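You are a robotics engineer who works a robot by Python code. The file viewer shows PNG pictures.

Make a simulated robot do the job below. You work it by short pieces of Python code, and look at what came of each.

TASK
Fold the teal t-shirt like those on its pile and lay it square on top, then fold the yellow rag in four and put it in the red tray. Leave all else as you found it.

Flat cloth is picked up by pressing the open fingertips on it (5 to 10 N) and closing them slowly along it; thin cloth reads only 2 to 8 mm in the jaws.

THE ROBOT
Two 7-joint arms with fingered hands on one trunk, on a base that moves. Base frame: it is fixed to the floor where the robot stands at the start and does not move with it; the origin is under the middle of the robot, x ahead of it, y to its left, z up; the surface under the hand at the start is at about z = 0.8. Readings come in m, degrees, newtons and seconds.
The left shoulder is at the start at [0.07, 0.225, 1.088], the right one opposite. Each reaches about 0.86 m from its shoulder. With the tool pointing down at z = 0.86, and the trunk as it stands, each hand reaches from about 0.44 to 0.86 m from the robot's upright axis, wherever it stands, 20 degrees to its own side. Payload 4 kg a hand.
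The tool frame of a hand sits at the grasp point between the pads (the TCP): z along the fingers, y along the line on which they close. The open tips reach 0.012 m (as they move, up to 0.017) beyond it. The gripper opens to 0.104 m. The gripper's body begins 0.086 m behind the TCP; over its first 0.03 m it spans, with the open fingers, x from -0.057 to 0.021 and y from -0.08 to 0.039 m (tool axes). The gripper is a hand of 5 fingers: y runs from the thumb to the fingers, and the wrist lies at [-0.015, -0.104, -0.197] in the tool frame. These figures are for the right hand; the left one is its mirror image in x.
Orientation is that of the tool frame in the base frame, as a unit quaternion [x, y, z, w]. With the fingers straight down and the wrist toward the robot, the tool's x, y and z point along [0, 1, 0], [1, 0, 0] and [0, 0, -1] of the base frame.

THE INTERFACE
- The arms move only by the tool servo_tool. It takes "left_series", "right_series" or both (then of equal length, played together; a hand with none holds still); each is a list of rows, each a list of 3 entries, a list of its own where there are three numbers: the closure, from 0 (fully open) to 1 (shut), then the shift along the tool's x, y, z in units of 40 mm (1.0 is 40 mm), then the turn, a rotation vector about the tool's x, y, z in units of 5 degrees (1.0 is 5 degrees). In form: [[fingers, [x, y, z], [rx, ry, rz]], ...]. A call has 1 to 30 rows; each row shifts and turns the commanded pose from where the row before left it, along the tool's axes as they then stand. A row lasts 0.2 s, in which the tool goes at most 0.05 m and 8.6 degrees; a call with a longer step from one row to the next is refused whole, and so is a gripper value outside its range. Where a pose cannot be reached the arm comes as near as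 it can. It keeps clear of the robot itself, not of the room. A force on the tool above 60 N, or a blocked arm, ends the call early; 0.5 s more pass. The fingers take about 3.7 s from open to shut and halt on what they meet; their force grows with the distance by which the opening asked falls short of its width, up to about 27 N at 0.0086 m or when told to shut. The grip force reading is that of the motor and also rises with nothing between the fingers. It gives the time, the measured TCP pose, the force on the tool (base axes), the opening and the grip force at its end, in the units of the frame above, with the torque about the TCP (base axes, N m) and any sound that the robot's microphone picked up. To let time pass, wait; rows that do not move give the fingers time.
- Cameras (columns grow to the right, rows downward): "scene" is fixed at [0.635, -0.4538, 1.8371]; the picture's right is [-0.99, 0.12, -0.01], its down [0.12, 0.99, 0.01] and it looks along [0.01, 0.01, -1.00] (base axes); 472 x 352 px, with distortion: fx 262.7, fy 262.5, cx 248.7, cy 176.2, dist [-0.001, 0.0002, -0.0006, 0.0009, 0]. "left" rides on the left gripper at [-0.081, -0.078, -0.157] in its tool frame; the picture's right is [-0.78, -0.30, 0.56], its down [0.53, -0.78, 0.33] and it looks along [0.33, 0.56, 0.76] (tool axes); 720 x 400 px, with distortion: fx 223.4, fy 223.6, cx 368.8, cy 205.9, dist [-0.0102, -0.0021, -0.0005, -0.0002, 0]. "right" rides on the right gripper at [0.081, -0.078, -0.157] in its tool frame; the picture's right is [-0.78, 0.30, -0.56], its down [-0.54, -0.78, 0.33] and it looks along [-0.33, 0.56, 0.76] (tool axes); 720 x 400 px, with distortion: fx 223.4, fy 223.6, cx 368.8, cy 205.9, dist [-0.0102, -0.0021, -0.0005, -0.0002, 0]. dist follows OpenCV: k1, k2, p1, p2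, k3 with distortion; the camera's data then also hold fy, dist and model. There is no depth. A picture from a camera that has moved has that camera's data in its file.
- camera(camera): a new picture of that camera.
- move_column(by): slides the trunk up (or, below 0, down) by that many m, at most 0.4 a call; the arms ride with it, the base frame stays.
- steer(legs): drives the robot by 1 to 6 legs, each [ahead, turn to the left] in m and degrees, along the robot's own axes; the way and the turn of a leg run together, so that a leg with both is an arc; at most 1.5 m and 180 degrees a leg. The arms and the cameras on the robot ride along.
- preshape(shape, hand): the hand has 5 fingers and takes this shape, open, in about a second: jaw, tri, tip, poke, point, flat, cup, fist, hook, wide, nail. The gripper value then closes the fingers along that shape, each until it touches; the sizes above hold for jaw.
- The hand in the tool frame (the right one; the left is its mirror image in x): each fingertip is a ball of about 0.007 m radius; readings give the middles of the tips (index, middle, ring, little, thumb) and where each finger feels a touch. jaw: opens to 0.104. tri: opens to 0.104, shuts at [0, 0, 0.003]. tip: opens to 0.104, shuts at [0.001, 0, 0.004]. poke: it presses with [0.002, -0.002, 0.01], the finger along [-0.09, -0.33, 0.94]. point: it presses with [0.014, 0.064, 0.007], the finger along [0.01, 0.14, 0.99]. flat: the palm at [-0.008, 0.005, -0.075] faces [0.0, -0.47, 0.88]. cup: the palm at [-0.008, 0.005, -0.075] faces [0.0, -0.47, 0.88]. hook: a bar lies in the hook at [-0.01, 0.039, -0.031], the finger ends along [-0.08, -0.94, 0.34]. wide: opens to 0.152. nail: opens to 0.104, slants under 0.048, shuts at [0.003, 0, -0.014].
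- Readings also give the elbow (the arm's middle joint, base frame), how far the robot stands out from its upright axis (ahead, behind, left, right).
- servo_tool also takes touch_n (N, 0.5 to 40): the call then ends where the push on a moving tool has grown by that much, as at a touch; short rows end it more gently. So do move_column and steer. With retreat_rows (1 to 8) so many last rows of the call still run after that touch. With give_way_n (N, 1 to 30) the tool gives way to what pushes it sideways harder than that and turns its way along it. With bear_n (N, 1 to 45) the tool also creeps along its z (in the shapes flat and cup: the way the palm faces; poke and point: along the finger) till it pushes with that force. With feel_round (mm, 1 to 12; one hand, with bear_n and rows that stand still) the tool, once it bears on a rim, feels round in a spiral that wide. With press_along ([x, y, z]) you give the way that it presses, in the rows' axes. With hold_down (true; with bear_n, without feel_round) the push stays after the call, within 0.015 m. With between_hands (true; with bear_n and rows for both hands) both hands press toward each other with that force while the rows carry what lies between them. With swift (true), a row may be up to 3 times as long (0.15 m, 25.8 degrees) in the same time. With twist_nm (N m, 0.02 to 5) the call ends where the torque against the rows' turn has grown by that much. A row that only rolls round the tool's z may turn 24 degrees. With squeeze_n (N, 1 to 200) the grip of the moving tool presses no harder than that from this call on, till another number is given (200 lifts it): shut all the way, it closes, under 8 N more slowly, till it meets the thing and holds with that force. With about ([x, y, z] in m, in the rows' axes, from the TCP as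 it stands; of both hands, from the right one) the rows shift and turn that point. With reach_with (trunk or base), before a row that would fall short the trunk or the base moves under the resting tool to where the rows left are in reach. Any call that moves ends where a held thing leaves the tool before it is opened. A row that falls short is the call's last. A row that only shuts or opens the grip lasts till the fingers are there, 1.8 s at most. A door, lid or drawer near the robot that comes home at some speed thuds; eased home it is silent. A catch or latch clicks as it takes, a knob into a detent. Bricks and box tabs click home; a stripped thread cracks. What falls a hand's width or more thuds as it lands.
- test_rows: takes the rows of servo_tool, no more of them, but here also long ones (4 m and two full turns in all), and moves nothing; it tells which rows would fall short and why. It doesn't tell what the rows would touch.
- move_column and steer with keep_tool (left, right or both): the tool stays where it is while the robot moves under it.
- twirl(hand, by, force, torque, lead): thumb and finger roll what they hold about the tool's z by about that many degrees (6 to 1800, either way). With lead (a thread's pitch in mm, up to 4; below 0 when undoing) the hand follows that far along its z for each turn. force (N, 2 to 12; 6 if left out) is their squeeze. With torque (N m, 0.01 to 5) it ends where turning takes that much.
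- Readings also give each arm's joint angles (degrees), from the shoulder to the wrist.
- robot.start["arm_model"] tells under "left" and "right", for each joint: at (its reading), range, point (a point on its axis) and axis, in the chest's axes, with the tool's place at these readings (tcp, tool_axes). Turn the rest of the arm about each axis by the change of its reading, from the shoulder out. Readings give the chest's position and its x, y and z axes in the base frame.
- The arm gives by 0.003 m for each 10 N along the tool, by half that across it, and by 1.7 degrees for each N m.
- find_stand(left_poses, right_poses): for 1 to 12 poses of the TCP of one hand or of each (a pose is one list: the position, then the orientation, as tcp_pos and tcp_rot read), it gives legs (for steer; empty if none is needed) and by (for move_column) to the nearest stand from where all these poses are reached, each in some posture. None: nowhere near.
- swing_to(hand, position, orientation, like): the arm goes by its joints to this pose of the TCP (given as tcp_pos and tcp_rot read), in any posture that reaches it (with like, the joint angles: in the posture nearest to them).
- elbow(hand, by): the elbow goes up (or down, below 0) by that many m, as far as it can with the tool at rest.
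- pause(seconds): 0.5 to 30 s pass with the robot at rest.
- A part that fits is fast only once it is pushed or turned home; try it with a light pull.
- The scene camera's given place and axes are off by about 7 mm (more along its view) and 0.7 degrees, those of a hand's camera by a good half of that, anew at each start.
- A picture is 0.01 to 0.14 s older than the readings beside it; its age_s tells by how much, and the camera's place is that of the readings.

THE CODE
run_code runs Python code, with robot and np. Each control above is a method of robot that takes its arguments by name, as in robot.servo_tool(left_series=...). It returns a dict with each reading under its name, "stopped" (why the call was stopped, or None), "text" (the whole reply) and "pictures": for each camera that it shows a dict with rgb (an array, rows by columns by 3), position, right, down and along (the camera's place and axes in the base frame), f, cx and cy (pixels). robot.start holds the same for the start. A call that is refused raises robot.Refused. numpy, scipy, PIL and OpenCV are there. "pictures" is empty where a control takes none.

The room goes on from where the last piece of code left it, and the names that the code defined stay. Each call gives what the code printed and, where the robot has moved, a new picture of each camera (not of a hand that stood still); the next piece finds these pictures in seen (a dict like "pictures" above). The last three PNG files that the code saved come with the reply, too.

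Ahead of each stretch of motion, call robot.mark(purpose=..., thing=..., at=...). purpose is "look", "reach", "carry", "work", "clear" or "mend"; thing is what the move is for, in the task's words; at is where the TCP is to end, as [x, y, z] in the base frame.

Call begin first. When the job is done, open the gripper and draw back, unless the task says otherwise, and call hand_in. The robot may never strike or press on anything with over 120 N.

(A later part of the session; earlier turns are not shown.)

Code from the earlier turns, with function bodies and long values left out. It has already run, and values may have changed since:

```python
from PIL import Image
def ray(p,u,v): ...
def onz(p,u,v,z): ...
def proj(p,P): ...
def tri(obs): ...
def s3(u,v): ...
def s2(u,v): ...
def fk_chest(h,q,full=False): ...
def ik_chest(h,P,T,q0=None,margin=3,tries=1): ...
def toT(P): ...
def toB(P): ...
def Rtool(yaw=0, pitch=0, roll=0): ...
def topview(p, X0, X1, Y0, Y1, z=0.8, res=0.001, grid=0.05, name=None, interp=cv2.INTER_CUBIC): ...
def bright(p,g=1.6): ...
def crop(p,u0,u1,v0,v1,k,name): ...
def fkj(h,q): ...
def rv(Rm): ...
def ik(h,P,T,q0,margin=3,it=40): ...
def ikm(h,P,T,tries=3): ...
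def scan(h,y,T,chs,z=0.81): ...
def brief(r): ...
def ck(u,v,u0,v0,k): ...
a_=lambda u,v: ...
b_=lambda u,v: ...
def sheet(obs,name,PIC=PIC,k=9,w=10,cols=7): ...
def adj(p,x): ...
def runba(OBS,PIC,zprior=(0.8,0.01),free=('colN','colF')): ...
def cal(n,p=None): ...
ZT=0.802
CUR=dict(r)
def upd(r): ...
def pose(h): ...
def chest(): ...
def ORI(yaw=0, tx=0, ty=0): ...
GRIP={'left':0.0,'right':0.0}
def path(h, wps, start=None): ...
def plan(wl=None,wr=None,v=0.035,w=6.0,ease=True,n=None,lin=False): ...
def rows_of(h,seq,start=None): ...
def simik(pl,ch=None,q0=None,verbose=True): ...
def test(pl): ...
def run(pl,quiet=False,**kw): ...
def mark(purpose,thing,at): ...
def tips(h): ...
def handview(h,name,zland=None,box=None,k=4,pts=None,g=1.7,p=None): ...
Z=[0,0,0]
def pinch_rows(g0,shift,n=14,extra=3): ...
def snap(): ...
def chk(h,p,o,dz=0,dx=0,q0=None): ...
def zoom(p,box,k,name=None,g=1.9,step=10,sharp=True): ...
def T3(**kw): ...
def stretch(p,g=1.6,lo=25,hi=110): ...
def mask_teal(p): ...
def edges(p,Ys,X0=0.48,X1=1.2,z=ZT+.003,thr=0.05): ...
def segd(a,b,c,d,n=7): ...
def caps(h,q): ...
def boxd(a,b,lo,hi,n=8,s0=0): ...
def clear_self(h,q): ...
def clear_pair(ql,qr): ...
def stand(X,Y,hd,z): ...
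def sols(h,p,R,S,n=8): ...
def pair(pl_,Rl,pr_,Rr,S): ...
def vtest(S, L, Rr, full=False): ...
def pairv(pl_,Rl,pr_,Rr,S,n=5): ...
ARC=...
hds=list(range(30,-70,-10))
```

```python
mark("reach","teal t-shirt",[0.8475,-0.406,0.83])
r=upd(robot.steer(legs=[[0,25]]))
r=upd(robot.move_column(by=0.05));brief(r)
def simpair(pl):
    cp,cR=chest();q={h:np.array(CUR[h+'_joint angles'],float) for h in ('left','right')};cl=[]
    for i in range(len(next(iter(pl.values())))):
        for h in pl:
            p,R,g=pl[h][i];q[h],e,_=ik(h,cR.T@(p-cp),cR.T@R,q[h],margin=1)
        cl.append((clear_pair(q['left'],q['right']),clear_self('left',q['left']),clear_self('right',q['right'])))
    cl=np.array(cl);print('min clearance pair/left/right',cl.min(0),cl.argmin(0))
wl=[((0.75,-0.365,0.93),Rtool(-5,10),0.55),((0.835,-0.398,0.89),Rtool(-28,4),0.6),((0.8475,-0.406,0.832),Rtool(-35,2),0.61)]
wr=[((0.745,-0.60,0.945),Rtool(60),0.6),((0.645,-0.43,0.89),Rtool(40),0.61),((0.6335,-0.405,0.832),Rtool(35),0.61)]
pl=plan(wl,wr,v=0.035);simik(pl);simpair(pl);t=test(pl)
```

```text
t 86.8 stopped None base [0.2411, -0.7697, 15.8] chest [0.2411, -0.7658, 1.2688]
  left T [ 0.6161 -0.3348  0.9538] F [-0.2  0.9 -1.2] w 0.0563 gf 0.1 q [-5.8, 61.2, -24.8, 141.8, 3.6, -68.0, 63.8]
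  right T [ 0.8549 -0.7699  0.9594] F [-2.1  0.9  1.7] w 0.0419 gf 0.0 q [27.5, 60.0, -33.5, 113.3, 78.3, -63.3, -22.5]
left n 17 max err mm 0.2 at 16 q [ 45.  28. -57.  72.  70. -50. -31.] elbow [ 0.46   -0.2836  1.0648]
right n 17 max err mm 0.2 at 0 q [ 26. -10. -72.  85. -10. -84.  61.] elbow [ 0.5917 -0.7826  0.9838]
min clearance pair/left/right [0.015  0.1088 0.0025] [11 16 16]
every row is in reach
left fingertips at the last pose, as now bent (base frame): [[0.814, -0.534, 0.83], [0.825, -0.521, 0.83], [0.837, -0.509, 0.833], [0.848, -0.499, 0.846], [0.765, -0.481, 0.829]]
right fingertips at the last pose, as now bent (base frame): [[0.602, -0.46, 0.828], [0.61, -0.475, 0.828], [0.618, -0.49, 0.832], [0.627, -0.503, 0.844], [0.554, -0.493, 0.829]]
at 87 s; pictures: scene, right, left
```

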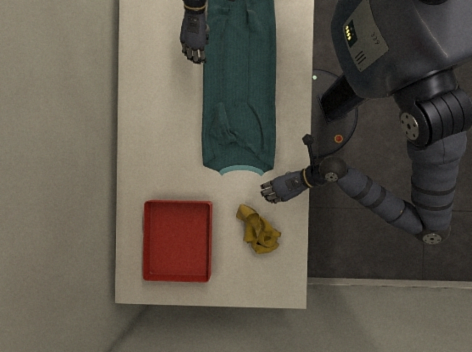

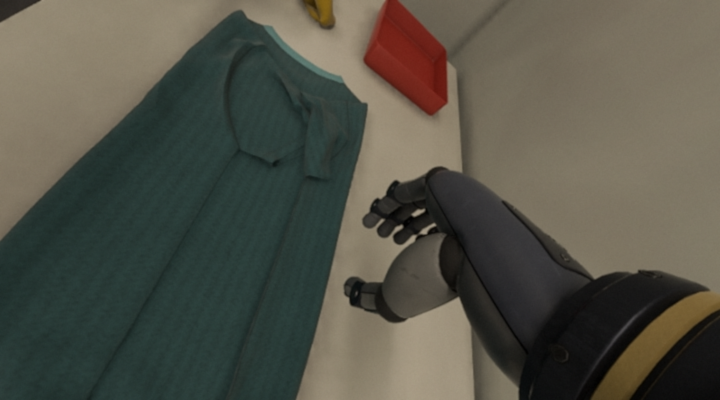

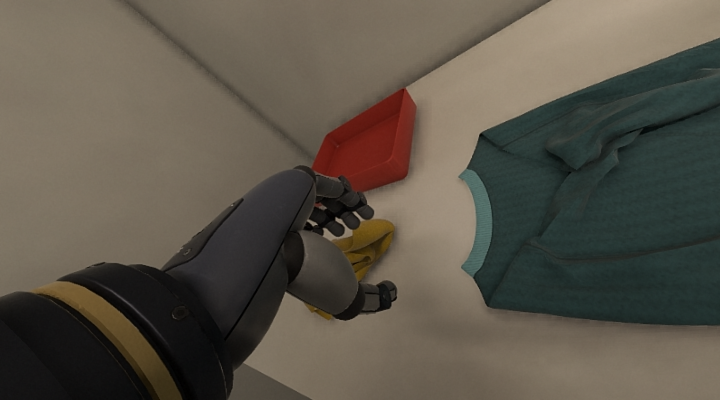

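```python
P=dict(seen);C={c:cal(c,P[c]) for c in P};P_strip=P
print('near corner',toT(onz(C['left'],487,307,ZT+.005)),'far corner',toT(onz(C['left'],480,133,ZT+.005)))
topview(bright(C['scene']),0.45,1.15,-1.1,-0.25,z=ZT+.005,name='c.png',res=0.0008);
wl=[((0.80,-0.375,0.925),Rtool(-12,8),0.55),((0.845,-0.402,0.875),Rtool(-32,3),0.6),((0.8475,-0.406,0.832),Rtool(-35,2),0.61)]
wr=[((0.735,-0.62,0.945),Rtool(60),0.6),((0.64,-0.44,0.89),Rtool(40),0.61),((0.6335,-0.405,0.832),Rtool(35),0.61)]
pl=plan(wl,wr,v=0.035);simpair(pl);t=test(pl)
if 'every row is in reach' in t['text']:
    r=run(pl)
    P=snap();C={c:cal(c,P[c]) for c in P}
    Image.fromarray(np.hstack([handview('left',None,k=3,p=P['left'],zland=ZT+.003),handview('right',None,k=3,p=P['right'],zland=ZT+.003)])).save('a.png')
```

```text
near corner [ 0.6049 -0.3877  0.807 ] far corner [ 0.8859 -0.3981  0.807 ]
min clearance pair/left/right [0.0343 0.1083 0.0011] [12 17 17]
every row is in reach
left fingertips at the last pose, as now bent (base frame): [[0.814, -0.534, 0.83], [0.825, -0.521, 0.83], [0.837, -0.509, 0.833], [0.848, -0.498, 0.846], [0.765, -0.481, 0.829]]
right fingertips at the last pose, as now bent (base frame): [[0.602, -0.46, 0.828], [0.61, -0.475, 0.828], [0.618, -0.49, 0.832], [0.626, -0.502, 0.844], [0.553, -0.493, 0.829]]
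t 90.9 stopped None base [0.2411, -0.7697, 15.8] chest [0.2409, -0.7657, 1.268]
  left T [ 0.8474 -0.4054  0.8324] F [-0.8  0.3 -0.9] w 0.0412 gf 0.0 q [44.0, 27.0, -54.5, 72.0, 68.5, -51.2, -31.5]
  right T [ 0.6332 -0.4054  0.8321] F [-1.6  0.6  0.7] w 0.0401 gf 0.0 q [38.9, -7.5, -84.3, 84.7, 2.3, -85.2, 74.4]
at 91 s; pictures: scene, right, left, c.png, a.png
```

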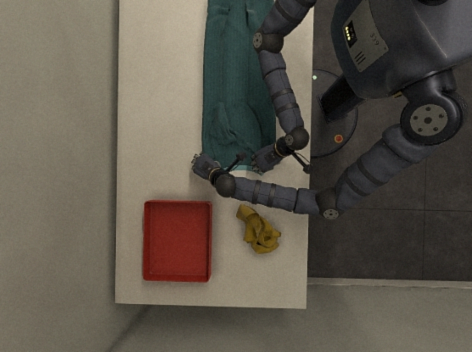

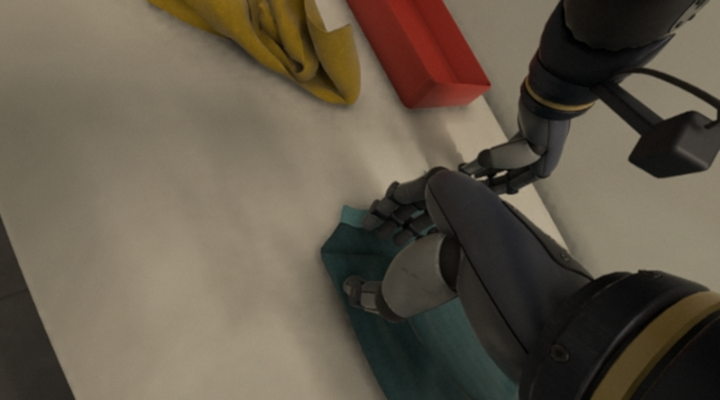

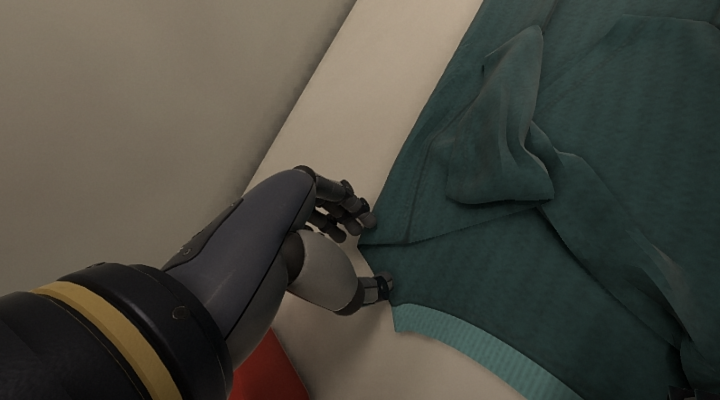

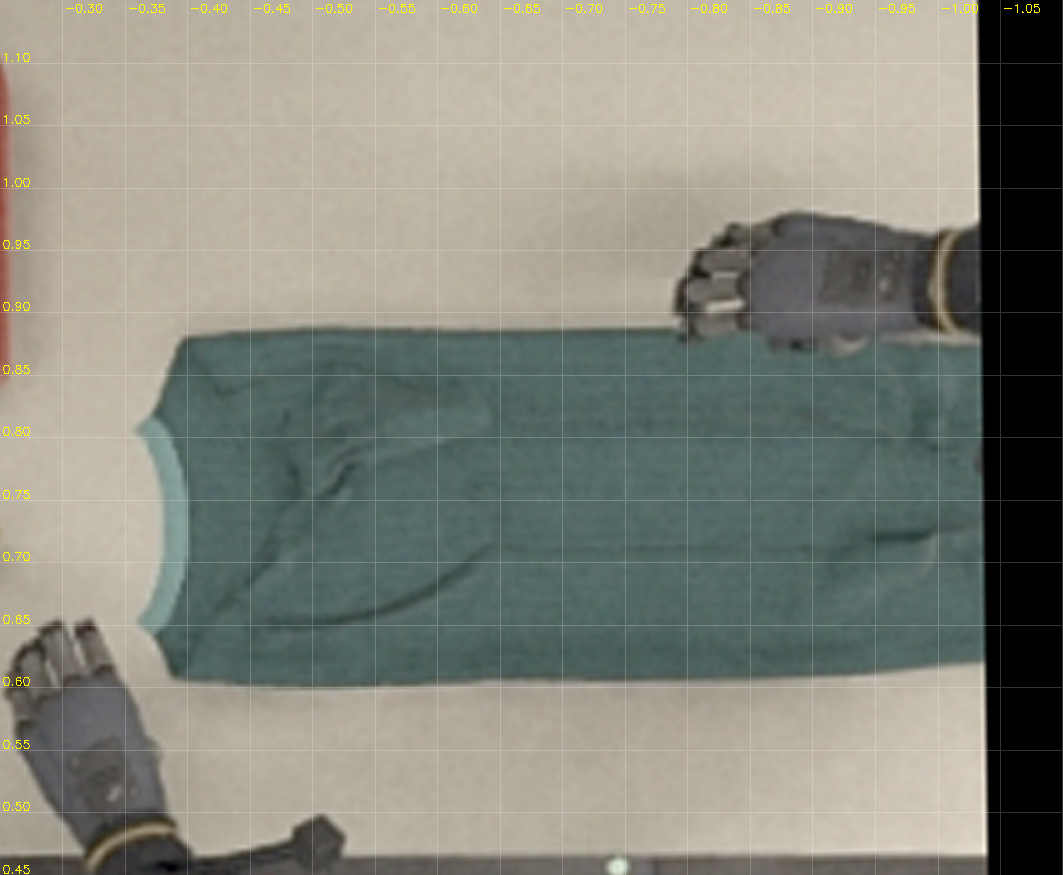

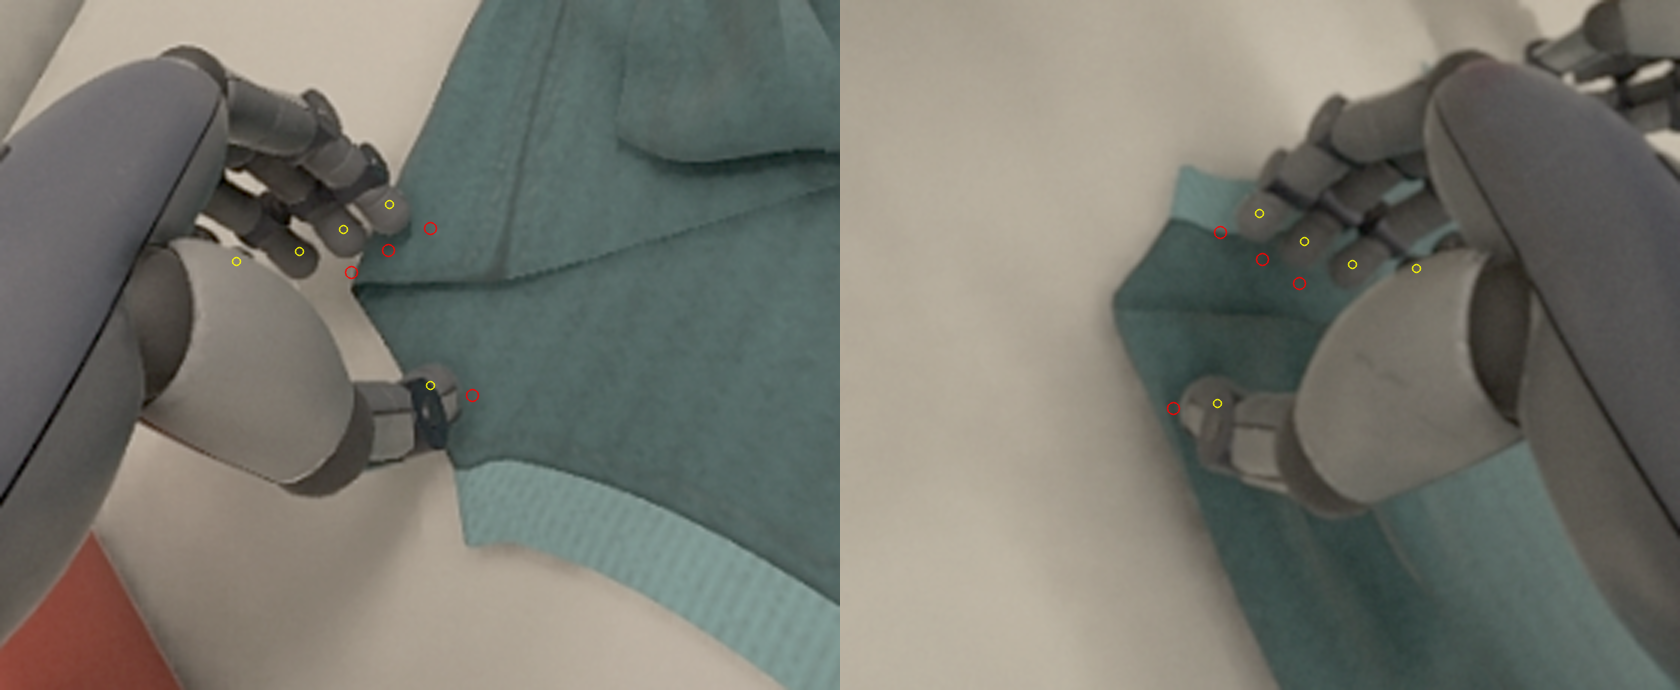

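```python
mark("work","teal t-shirt",[0.833,-0.395,0.814])
pl=plan(wl=[((0.849,-0.406,0.8175),Rtool(-35,2),0.61)],wr=[((0.635,-0.406,0.8175),Rtool(35),0.61)],v=0.006,ease=False)
r=run(pl,quiet=True)
r=upd(robot.servo_tool(left_series=[[0.61,Z,Z]]*4,right_series=[[0.61,Z,Z]]*4,bear_n=7));brief(r)
r=upd(robot.servo_tool(left_series=pinch_rows(0.61,-0.018,n=11),right_series=pinch_rows(0.61,0.015,n=11),bear_n=7))
GRIP.update(left=1.0,right=1.0);brief(r)
P=snap();C={c:cal(c,P[c]) for c in P}
Image.fromarray(np.hstack([handview('left',None,k=3,p=P['left']),handview('right',None,k=3,p=P['right'])])).save('a.png')
```

```text
t 93.3 stopped None base [0.2411, -0.7697, 15.8] chest [0.2397, -0.7663, 1.2675]
  left T [ 0.8499 -0.4067  0.8141] F [-1.2  0.5  6.5] w 0.0412 gf 0.1 q [43.4, 25.3, -54.6, 68.3, 69.3, -49.4, -35.0]
  right T [ 0.6342 -0.4059  0.8143] F [-0.5  1.9  3.4] w 0.0394 gf 0.1 q [40.5, -7.3, -87.7, 82.1, 4.3, -82.4, 78.2]
t 97.0 stopped stopped in row 14 (left hand): the held thing left the tool; the commanded pose is now the measured one base [0.2411, -0.7697, 15.8] chest [0.2407, -0.7659, 1.2673]
  left T [ 0.8365 -0.3979  0.8118] F [0.3 0.3 1.3] w 0.0004 gf 27.1 q [41.9, 27.7, -54.0, 70.9, 69.8, -49.5, -35.0]
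  right T [ 0.6468 -0.3955  0.8145] F [-4.8  0.2  3.8] w 0.0032 gf 27.2 q [41.3, -8.1, -86.5, 79.3, 4.8, -80.2, 76.9]
at 97 s; pictures: scene, right, left, a.png
```

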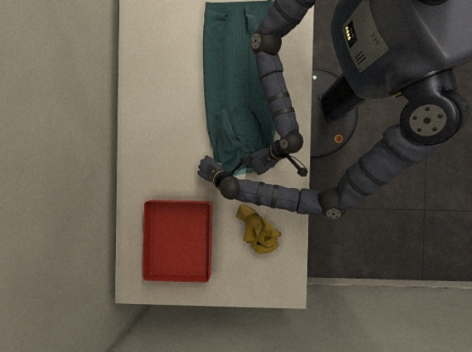

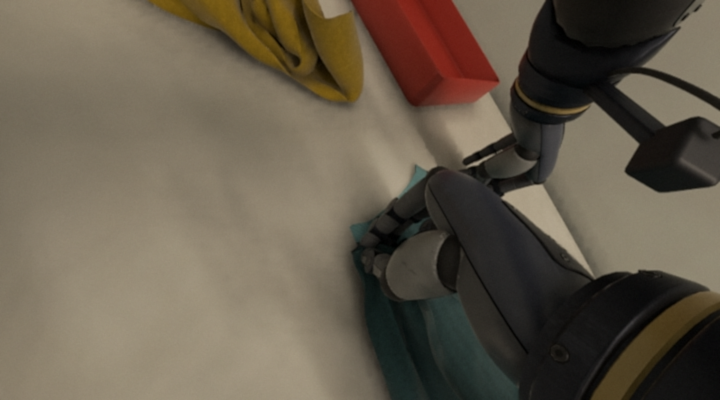

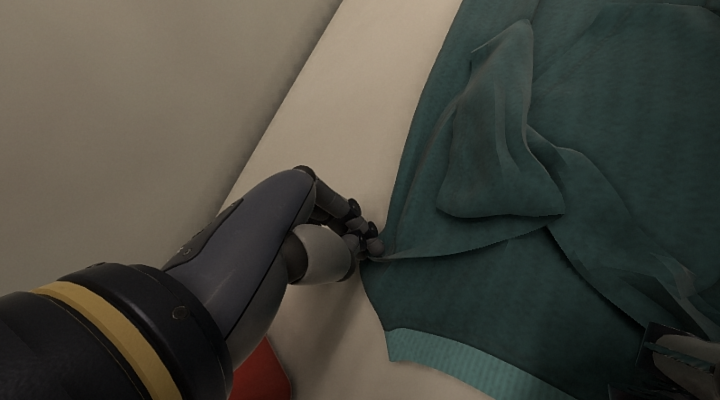

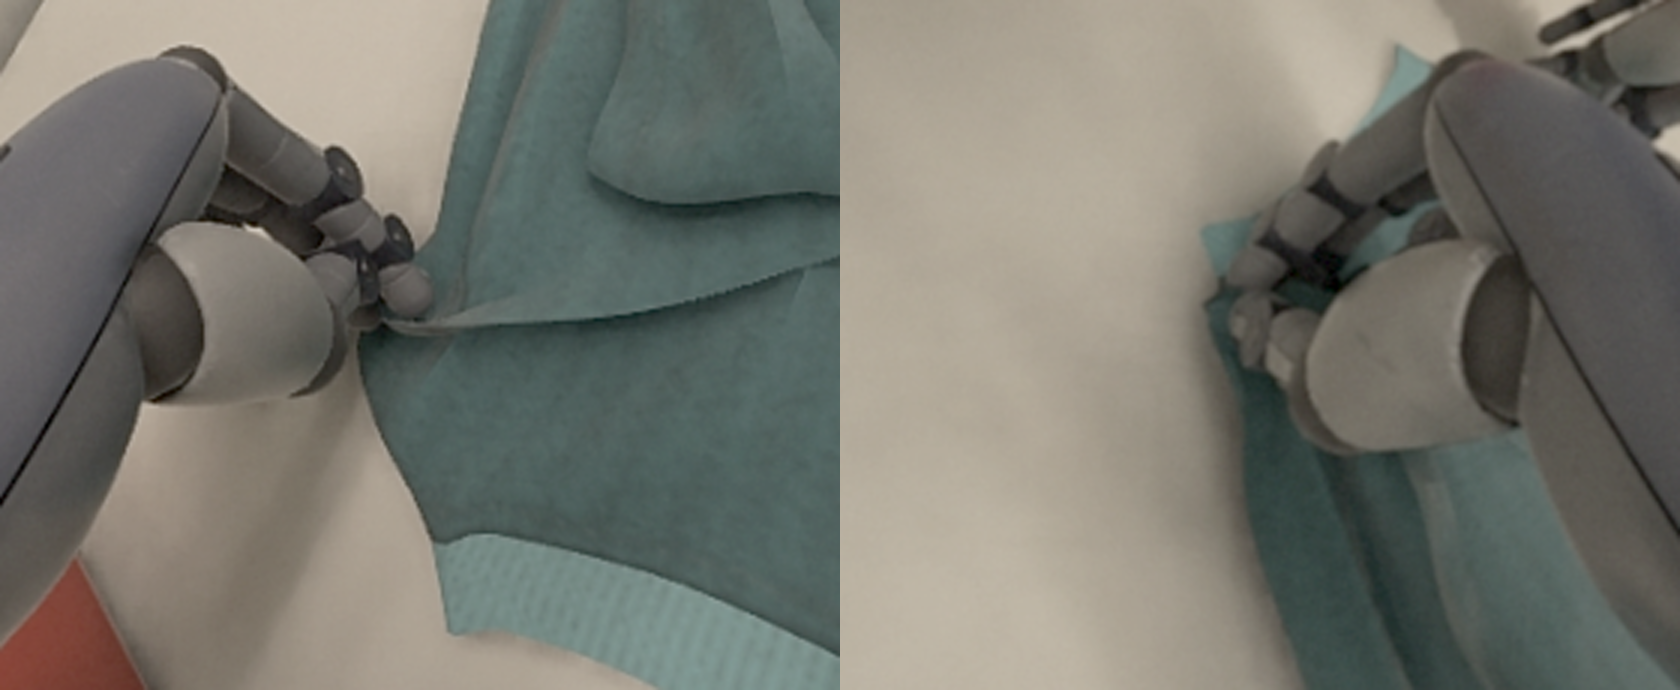

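```python
topview(bright(C['scene']),0.45,1.15,-1.1,-0.25,z=ZT+.005,name='c.png',res=0.0008);
topview(bright(C['left'],2.0),0.58,0.95,-0.75,-0.3,z=ZT+.004,name='a.png',res=0.0005);
zoom(P['right'],(320,460,150,400),5,'b.png',step=20,g=2.4);
print(CUR['left_fingertips'],CUR['right_fingertips']);print([l for l in r['text'].split('\n') if 'touch' in l or 'feel' in l or 'moment' in l])
```

```text
[[-0.0042, -0.002, 0.0], [0.011, 0.0031, 0.002], [0.0275, 0.0025, -0.0007], [0.0426, 0.0039, -0.0117], [0.0022, 0.0169, -0.0083]] [[0.0124, 0.0079, 0.0036], [-0.0104, 0.009, 0.0033], [-0.028, 0.0044, 0.0005], [-0.043, 0.0057, -0.012], [0.0012, -0.003, 0.0009]]
['left_moment: [-0.39, -0.07, -0.09]', 'right_moment: [-0.2, -0.57, -0.16]']
at 97 s; pictures: c.png, a.png, b.png
```

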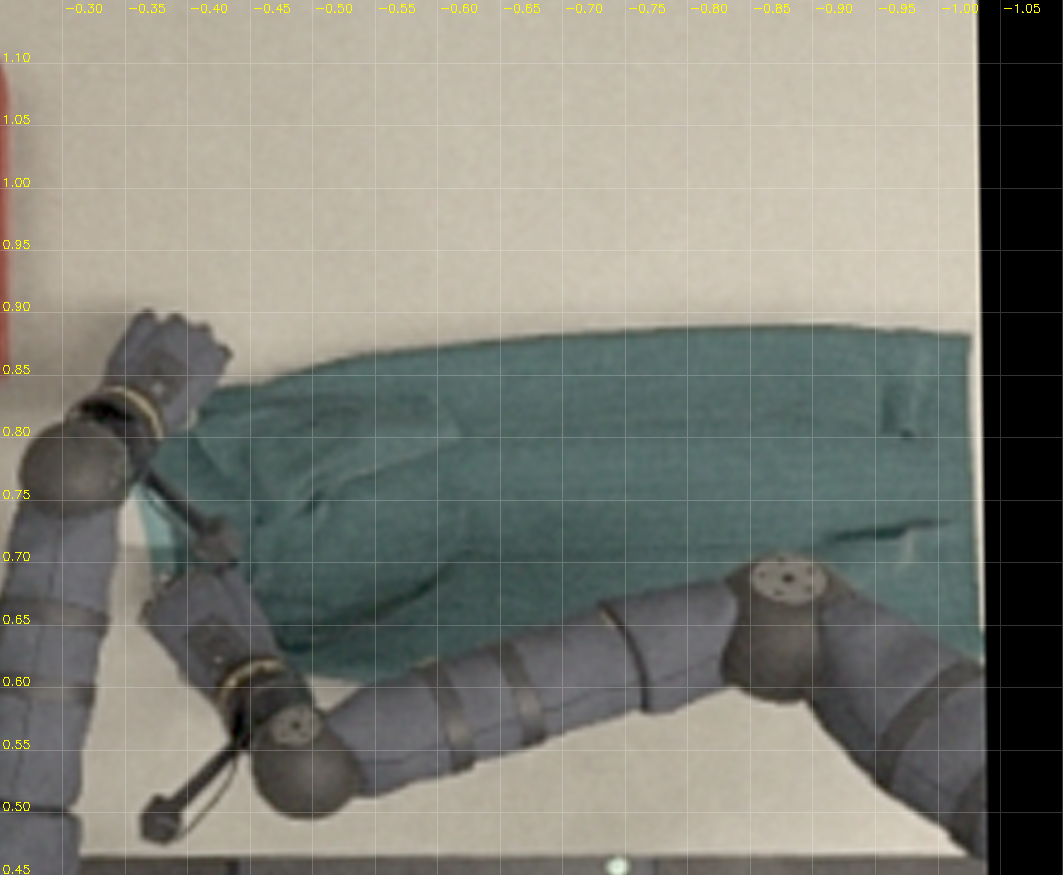

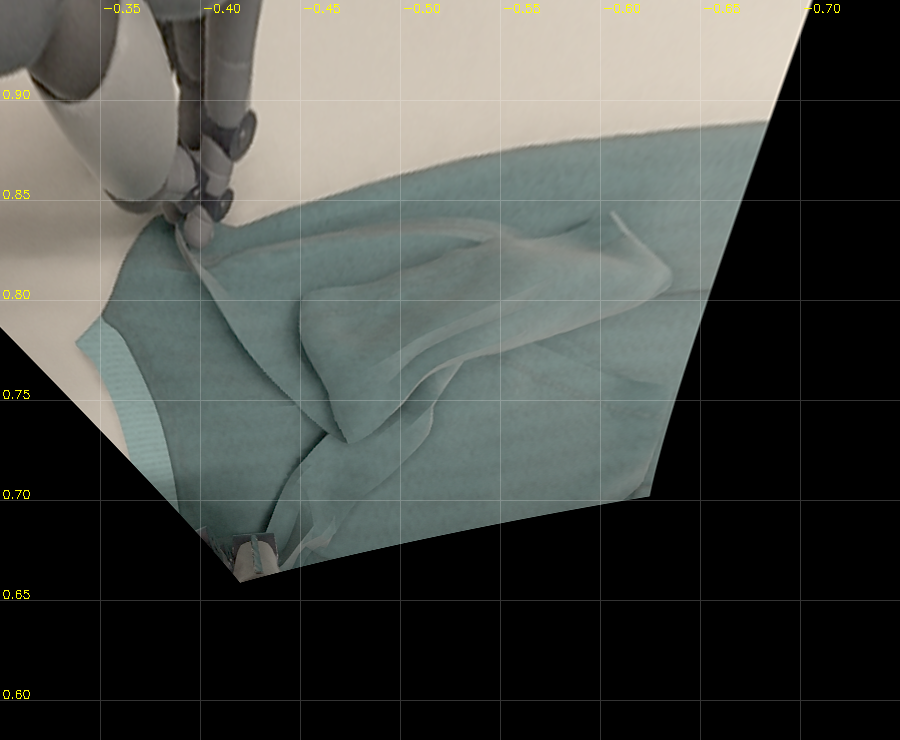

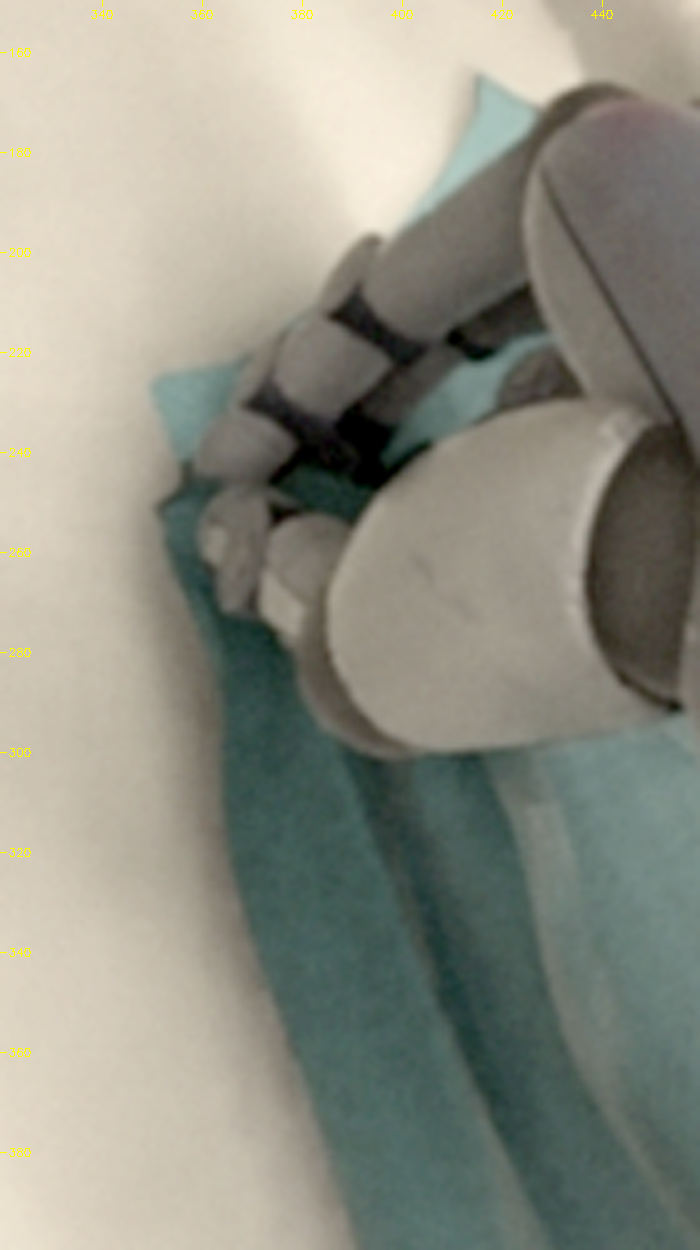

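```python
mark("mend","teal t-shirt",[0.856,-0.41,0.835])
p,R=pose('left')
pl=plan(wl=[((0.840,-0.400,0.8135),Rtool(-35,1),0.85),((0.852,-0.408,0.8145),Rtool(-35,0),0.58)],v=0.01,ease=False)
r=run(pl,quiet=True)
pl=plan(wl=[((0.853,-0.408,0.826),Rtool(-31,0),0.55),((0.855,-0.409,0.836),Rtool(-15,0),0.47)],v=0.012)
r=run(pl)
P=snap();C={c:cal(c,P[c]) for c in P}
topview(bright(C['scene']),0.45,1.15,-1.1,-0.25,z=ZT+.005,name='c.png',res=0.0008);
handview('left','a.png',p=P['left'],zland=ZT+.002,box=(280,600,120,400),g=2.0);
topview(bright(C['left'],2.0),0.58,0.95,-0.75,-0.3,z=ZT+.004,name='b.png',res=0.0005);
```

```text
t 101.3 stopped None base [0.2411, -0.7697, 15.8] chest [0.2406, -0.7659, 1.2675]
  left T [ 0.8554 -0.4084  0.8348] F [-0.7  1.1 -1. ] w 0.0538 gf 0.1 q [41.9, 25.4, -53.9, 77.9, 46.0, -52.6, 1.1]
  right T [ 0.6466 -0.3955  0.8145] F [-4.1 -0.   5.2] w 0.0025 gf 27.0 q [41.3, -8.2, -86.5, 79.3, 4.8, -80.3, 76.9]
at 101 s; pictures: scene, left, c.png, a.png, b.png
```

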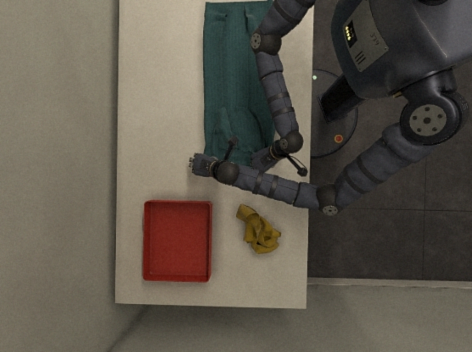

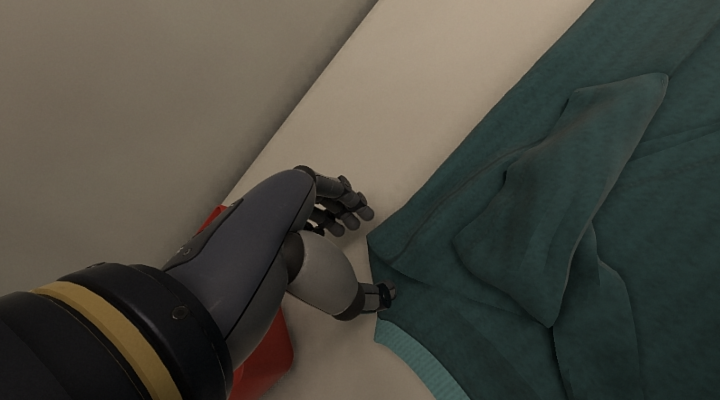

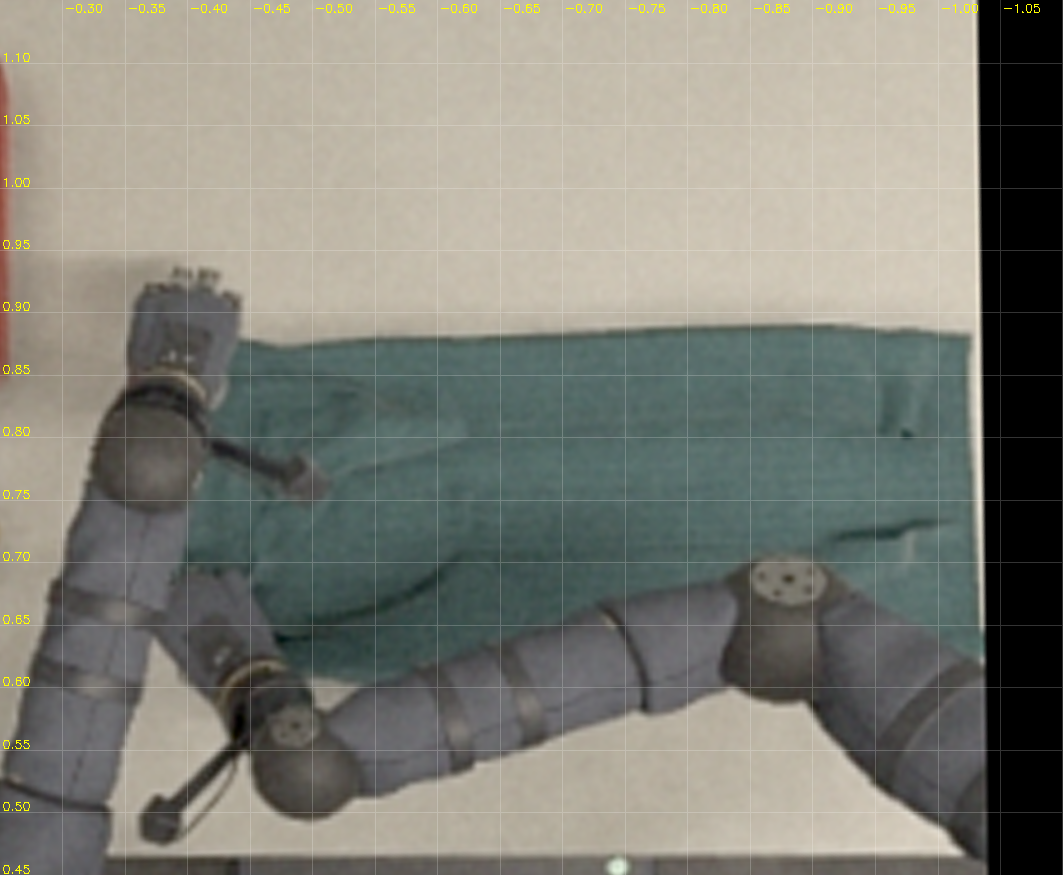

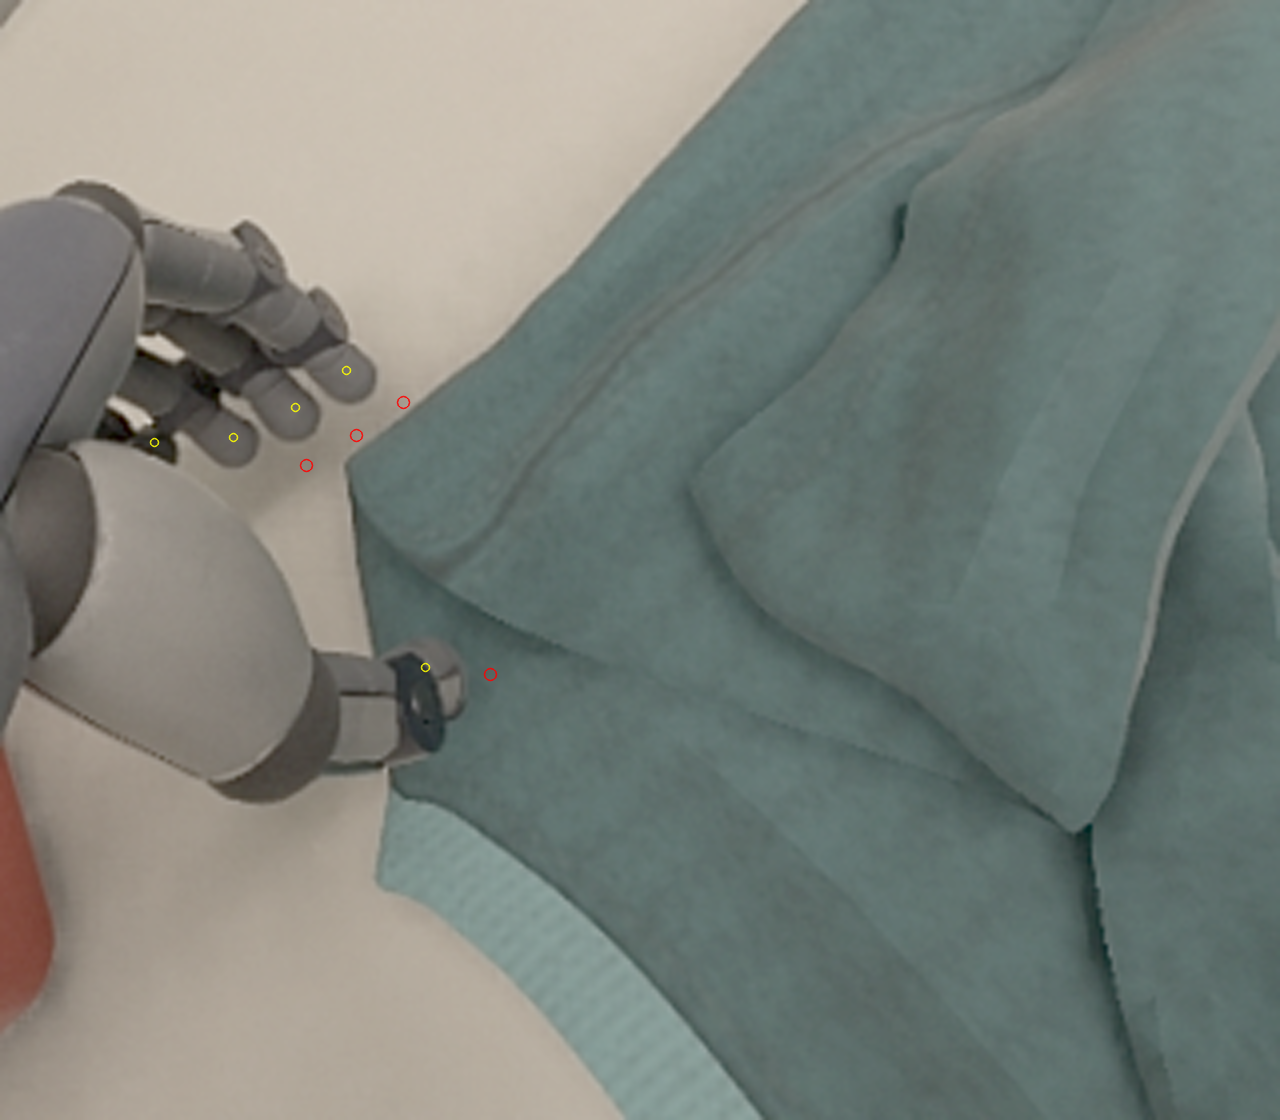

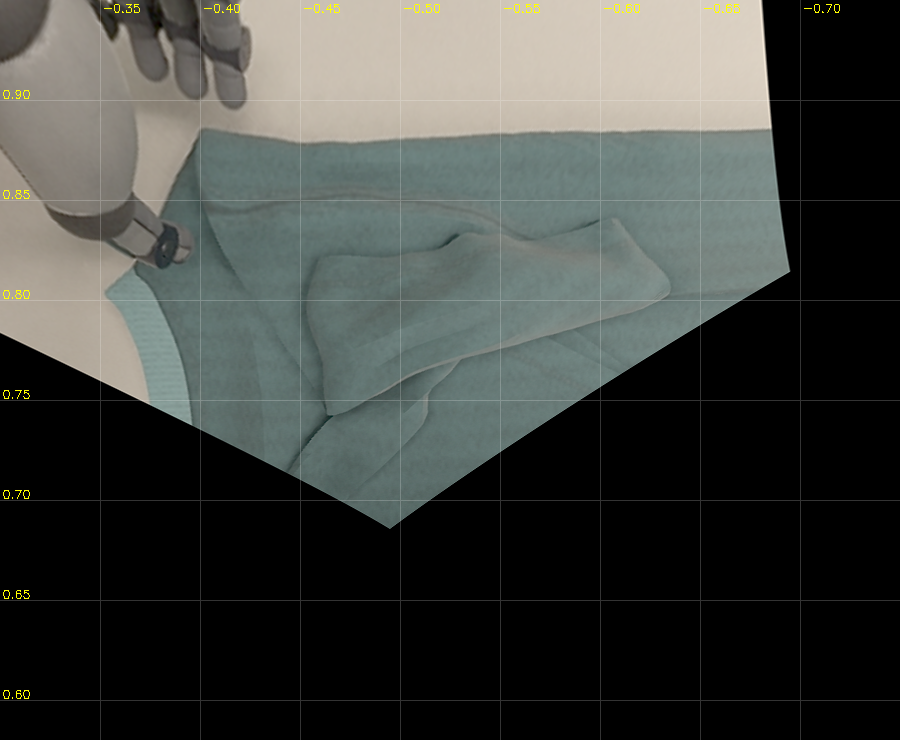

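```python
mark("mend","teal t-shirt",[0.833,-0.407,0.813])
pl=plan(wl=[((0.855,-0.413,0.8165),Rtool(-15,0),0.47)],v=0.008,ease=False)
r=run(pl,quiet=True)
r=upd(robot.servo_tool(left_series=[[0.47,Z,Z]]*4,bear_n=7));brief(r);print(CUR['left_fingertips'])
rows=pinch_rows(0.47,-0.023,n=14)
r=upd(robot.servo_tool(left_series=rows[:8],bear_n=7,squeeze_n=14));brief(r);print(CUR['left_fingertips'])
GRIP['left']=rows[7][0]
P=snap();C={c:cal(c,P[c]) for c in P}
handview('left','a.png',p=P['left'],box=(280,600,120,400),g=2.0);
```

```text
t 103.2 stopped None base [0.2411, -0.7697, 15.8] chest [0.2397, -0.7664, 1.2676]
  left T [ 0.8557 -0.4135  0.812 ] F [-0.6  0.3  7.7] w 0.0545 gf 0.1 q [40.7, 23.7, -54.5, 74.6, 45.1, -49.8, 0.0]
  right T [ 0.6464 -0.3959  0.8146] F [-3.7  0.6  5.1] w 0.0025 gf 26.9 q [41.3, -8.2, -86.6, 79.2, 4.8, -80.2, 77.0]
[[-0.0056, 0.0346, 0.004], [0.0106, 0.034, 0.0042], [0.028, 0.0345, 0.0008], [0.0416, 0.0373, -0.0123], [0.0004, -0.0358, 0.003]]
t 105.3 stopped None base [0.2411, -0.7697, 15.8] chest [0.2398, -0.7663, 1.2675]
  left T [ 0.8443 -0.4114  0.8108] F [0.4 0.7 7.9] w 0.0212 gf 5.3 q [39.0, 25.7, -54.1, 77.5, 44.7, -49.3, 0.7]
  right T [ 0.6466 -0.3959  0.8146] F [-2.7  0.5  5.4] w 0.0025 gf 26.8 q [41.3, -8.1, -86.6, 79.2, 4.8, -80.2, 76.9]
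[[-0.0062, 0.0146, 0.0022], [0.0108, 0.0175, 0.0032], [0.0288, 0.0143, -0.001], [0.044, 0.0167, -0.0117], [-0.0007, -0.008, -0.0003]]
at 105 s; pictures: scene, left, a.png
```

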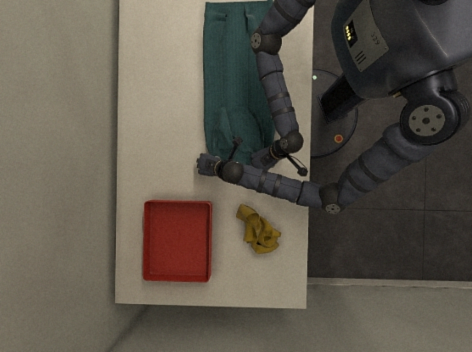

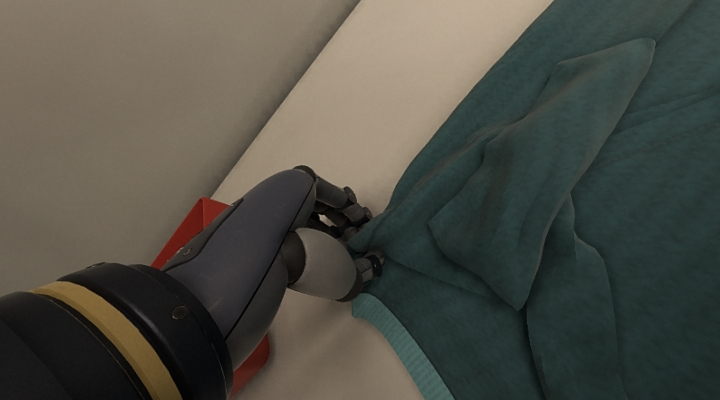

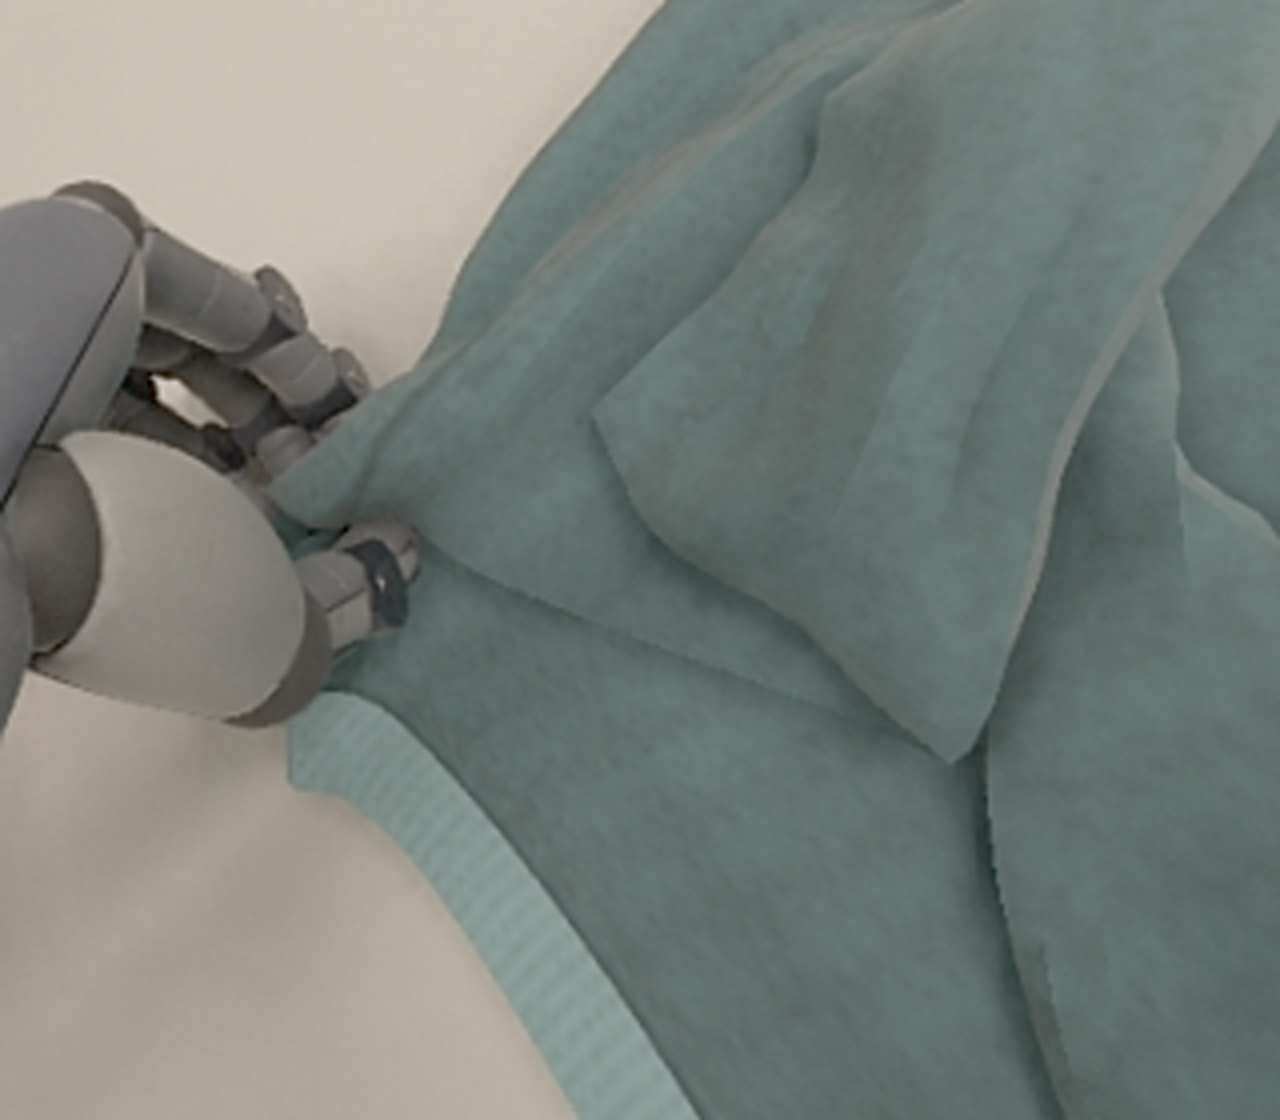

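```python
g=GRIP['left']
r=upd(robot.servo_tool(left_series=pinch_rows(g,-0.004,n=5,extra=2),bear_n=7,squeeze_n=14));brief(r);GRIP['left']=1.0
mark("work","teal t-shirt",[0.84,-0.425,0.862])
pl=plan(wl=[((0.840,-0.411,0.835),Rtool(-15),1),((0.838,-0.425,0.866),ORI(-18,0,2),1)],wr=[((0.646,-0.397,0.833),Rtool(35),1),((0.645,-0.411,0.862),ORI(35,0,2),1)],v=0.013)
simpair(pl);t=test(pl)
r=run(pl,squeeze_n=14);print(CUR['left_fingertips'],CUR['right_fingertips'])
P=snap();C={c:cal(c,P[c]) for c in P}
Image.fromarray(np.hstack([handview('left',None,k=3,p=P['left'],g=2),handview('right',None,k=3,p=P['right'],g=2)])).save('a.png')
```

```text
t 107.2 stopped None base [0.2411, -0.7697, 15.8] chest [0.2399, -0.7663, 1.2675]
  left T [ 0.841  -0.4102  0.8112] F [0.3 1.2 7.3] w 0.0139 gf 13.5 q [38.7, 26.3, -54.0, 78.4, 44.7, -49.4, 0.9]
  right T [ 0.6466 -0.3959  0.8146] F [-3.   0.2  5.6] w 0.0025 gf 27.4 q [41.3, -8.2, -86.6, 79.2, 4.8, -80.2, 76.9]
min clearance pair/left/right [0.0064 0.1047 0.0203] [2 0 0]
every row is in reach
left fingertips at the last pose, as now bent (base frame): [[0.788, -0.534, 0.857], [0.794, -0.518, 0.858], [0.799, -0.502, 0.861], [0.807, -0.49, 0.874], [0.772, -0.521, 0.859]]
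right fingertips at the last pose, as now bent (base frame): [[0.599, -0.479, 0.857], [0.606, -0.49, 0.856], [0.607, -0.509, 0.859], [0.615, -0.521, 0.872], [0.591, -0.491, 0.861]]
t 109.0 stopped None base [0.2411, -0.7697, 15.8] chest [0.2409, -0.7657, 1.2674]
  left T [ 0.8364 -0.4241  0.8606] F [ 0.4  0.3 -1.1] w 0.0137 gf 14.0 q [41.8, 27.6, -54.3, 86.7, 44.0, -58.4, 3.5]
  right T [ 0.6457 -0.4107  0.8609] F [-0.9  2.3  0. ] w 0.0 gf 14.3 q [46.1, -4.5, -87.3, 90.4, 9.0, -86.6, 79.2]
[[-0.0063, 0.0142, 0.003], [0.012, 0.0124, 0.003], [0.0276, 0.0096, 0.0002], [0.0433, 0.0121, -0.0122], [-0.002, -0.0065, 0.0002]] [[0.0062, 0.0098, 0.005], [-0.0123, 0.0092, 0.005], [-0.0269, 0.0022, 0.0015], [-0.0419, 0.0039, -0.0118], [-0.0008, -0.0031, 0.001]]
at 109 s; pictures: scene, right, left, a.png
```

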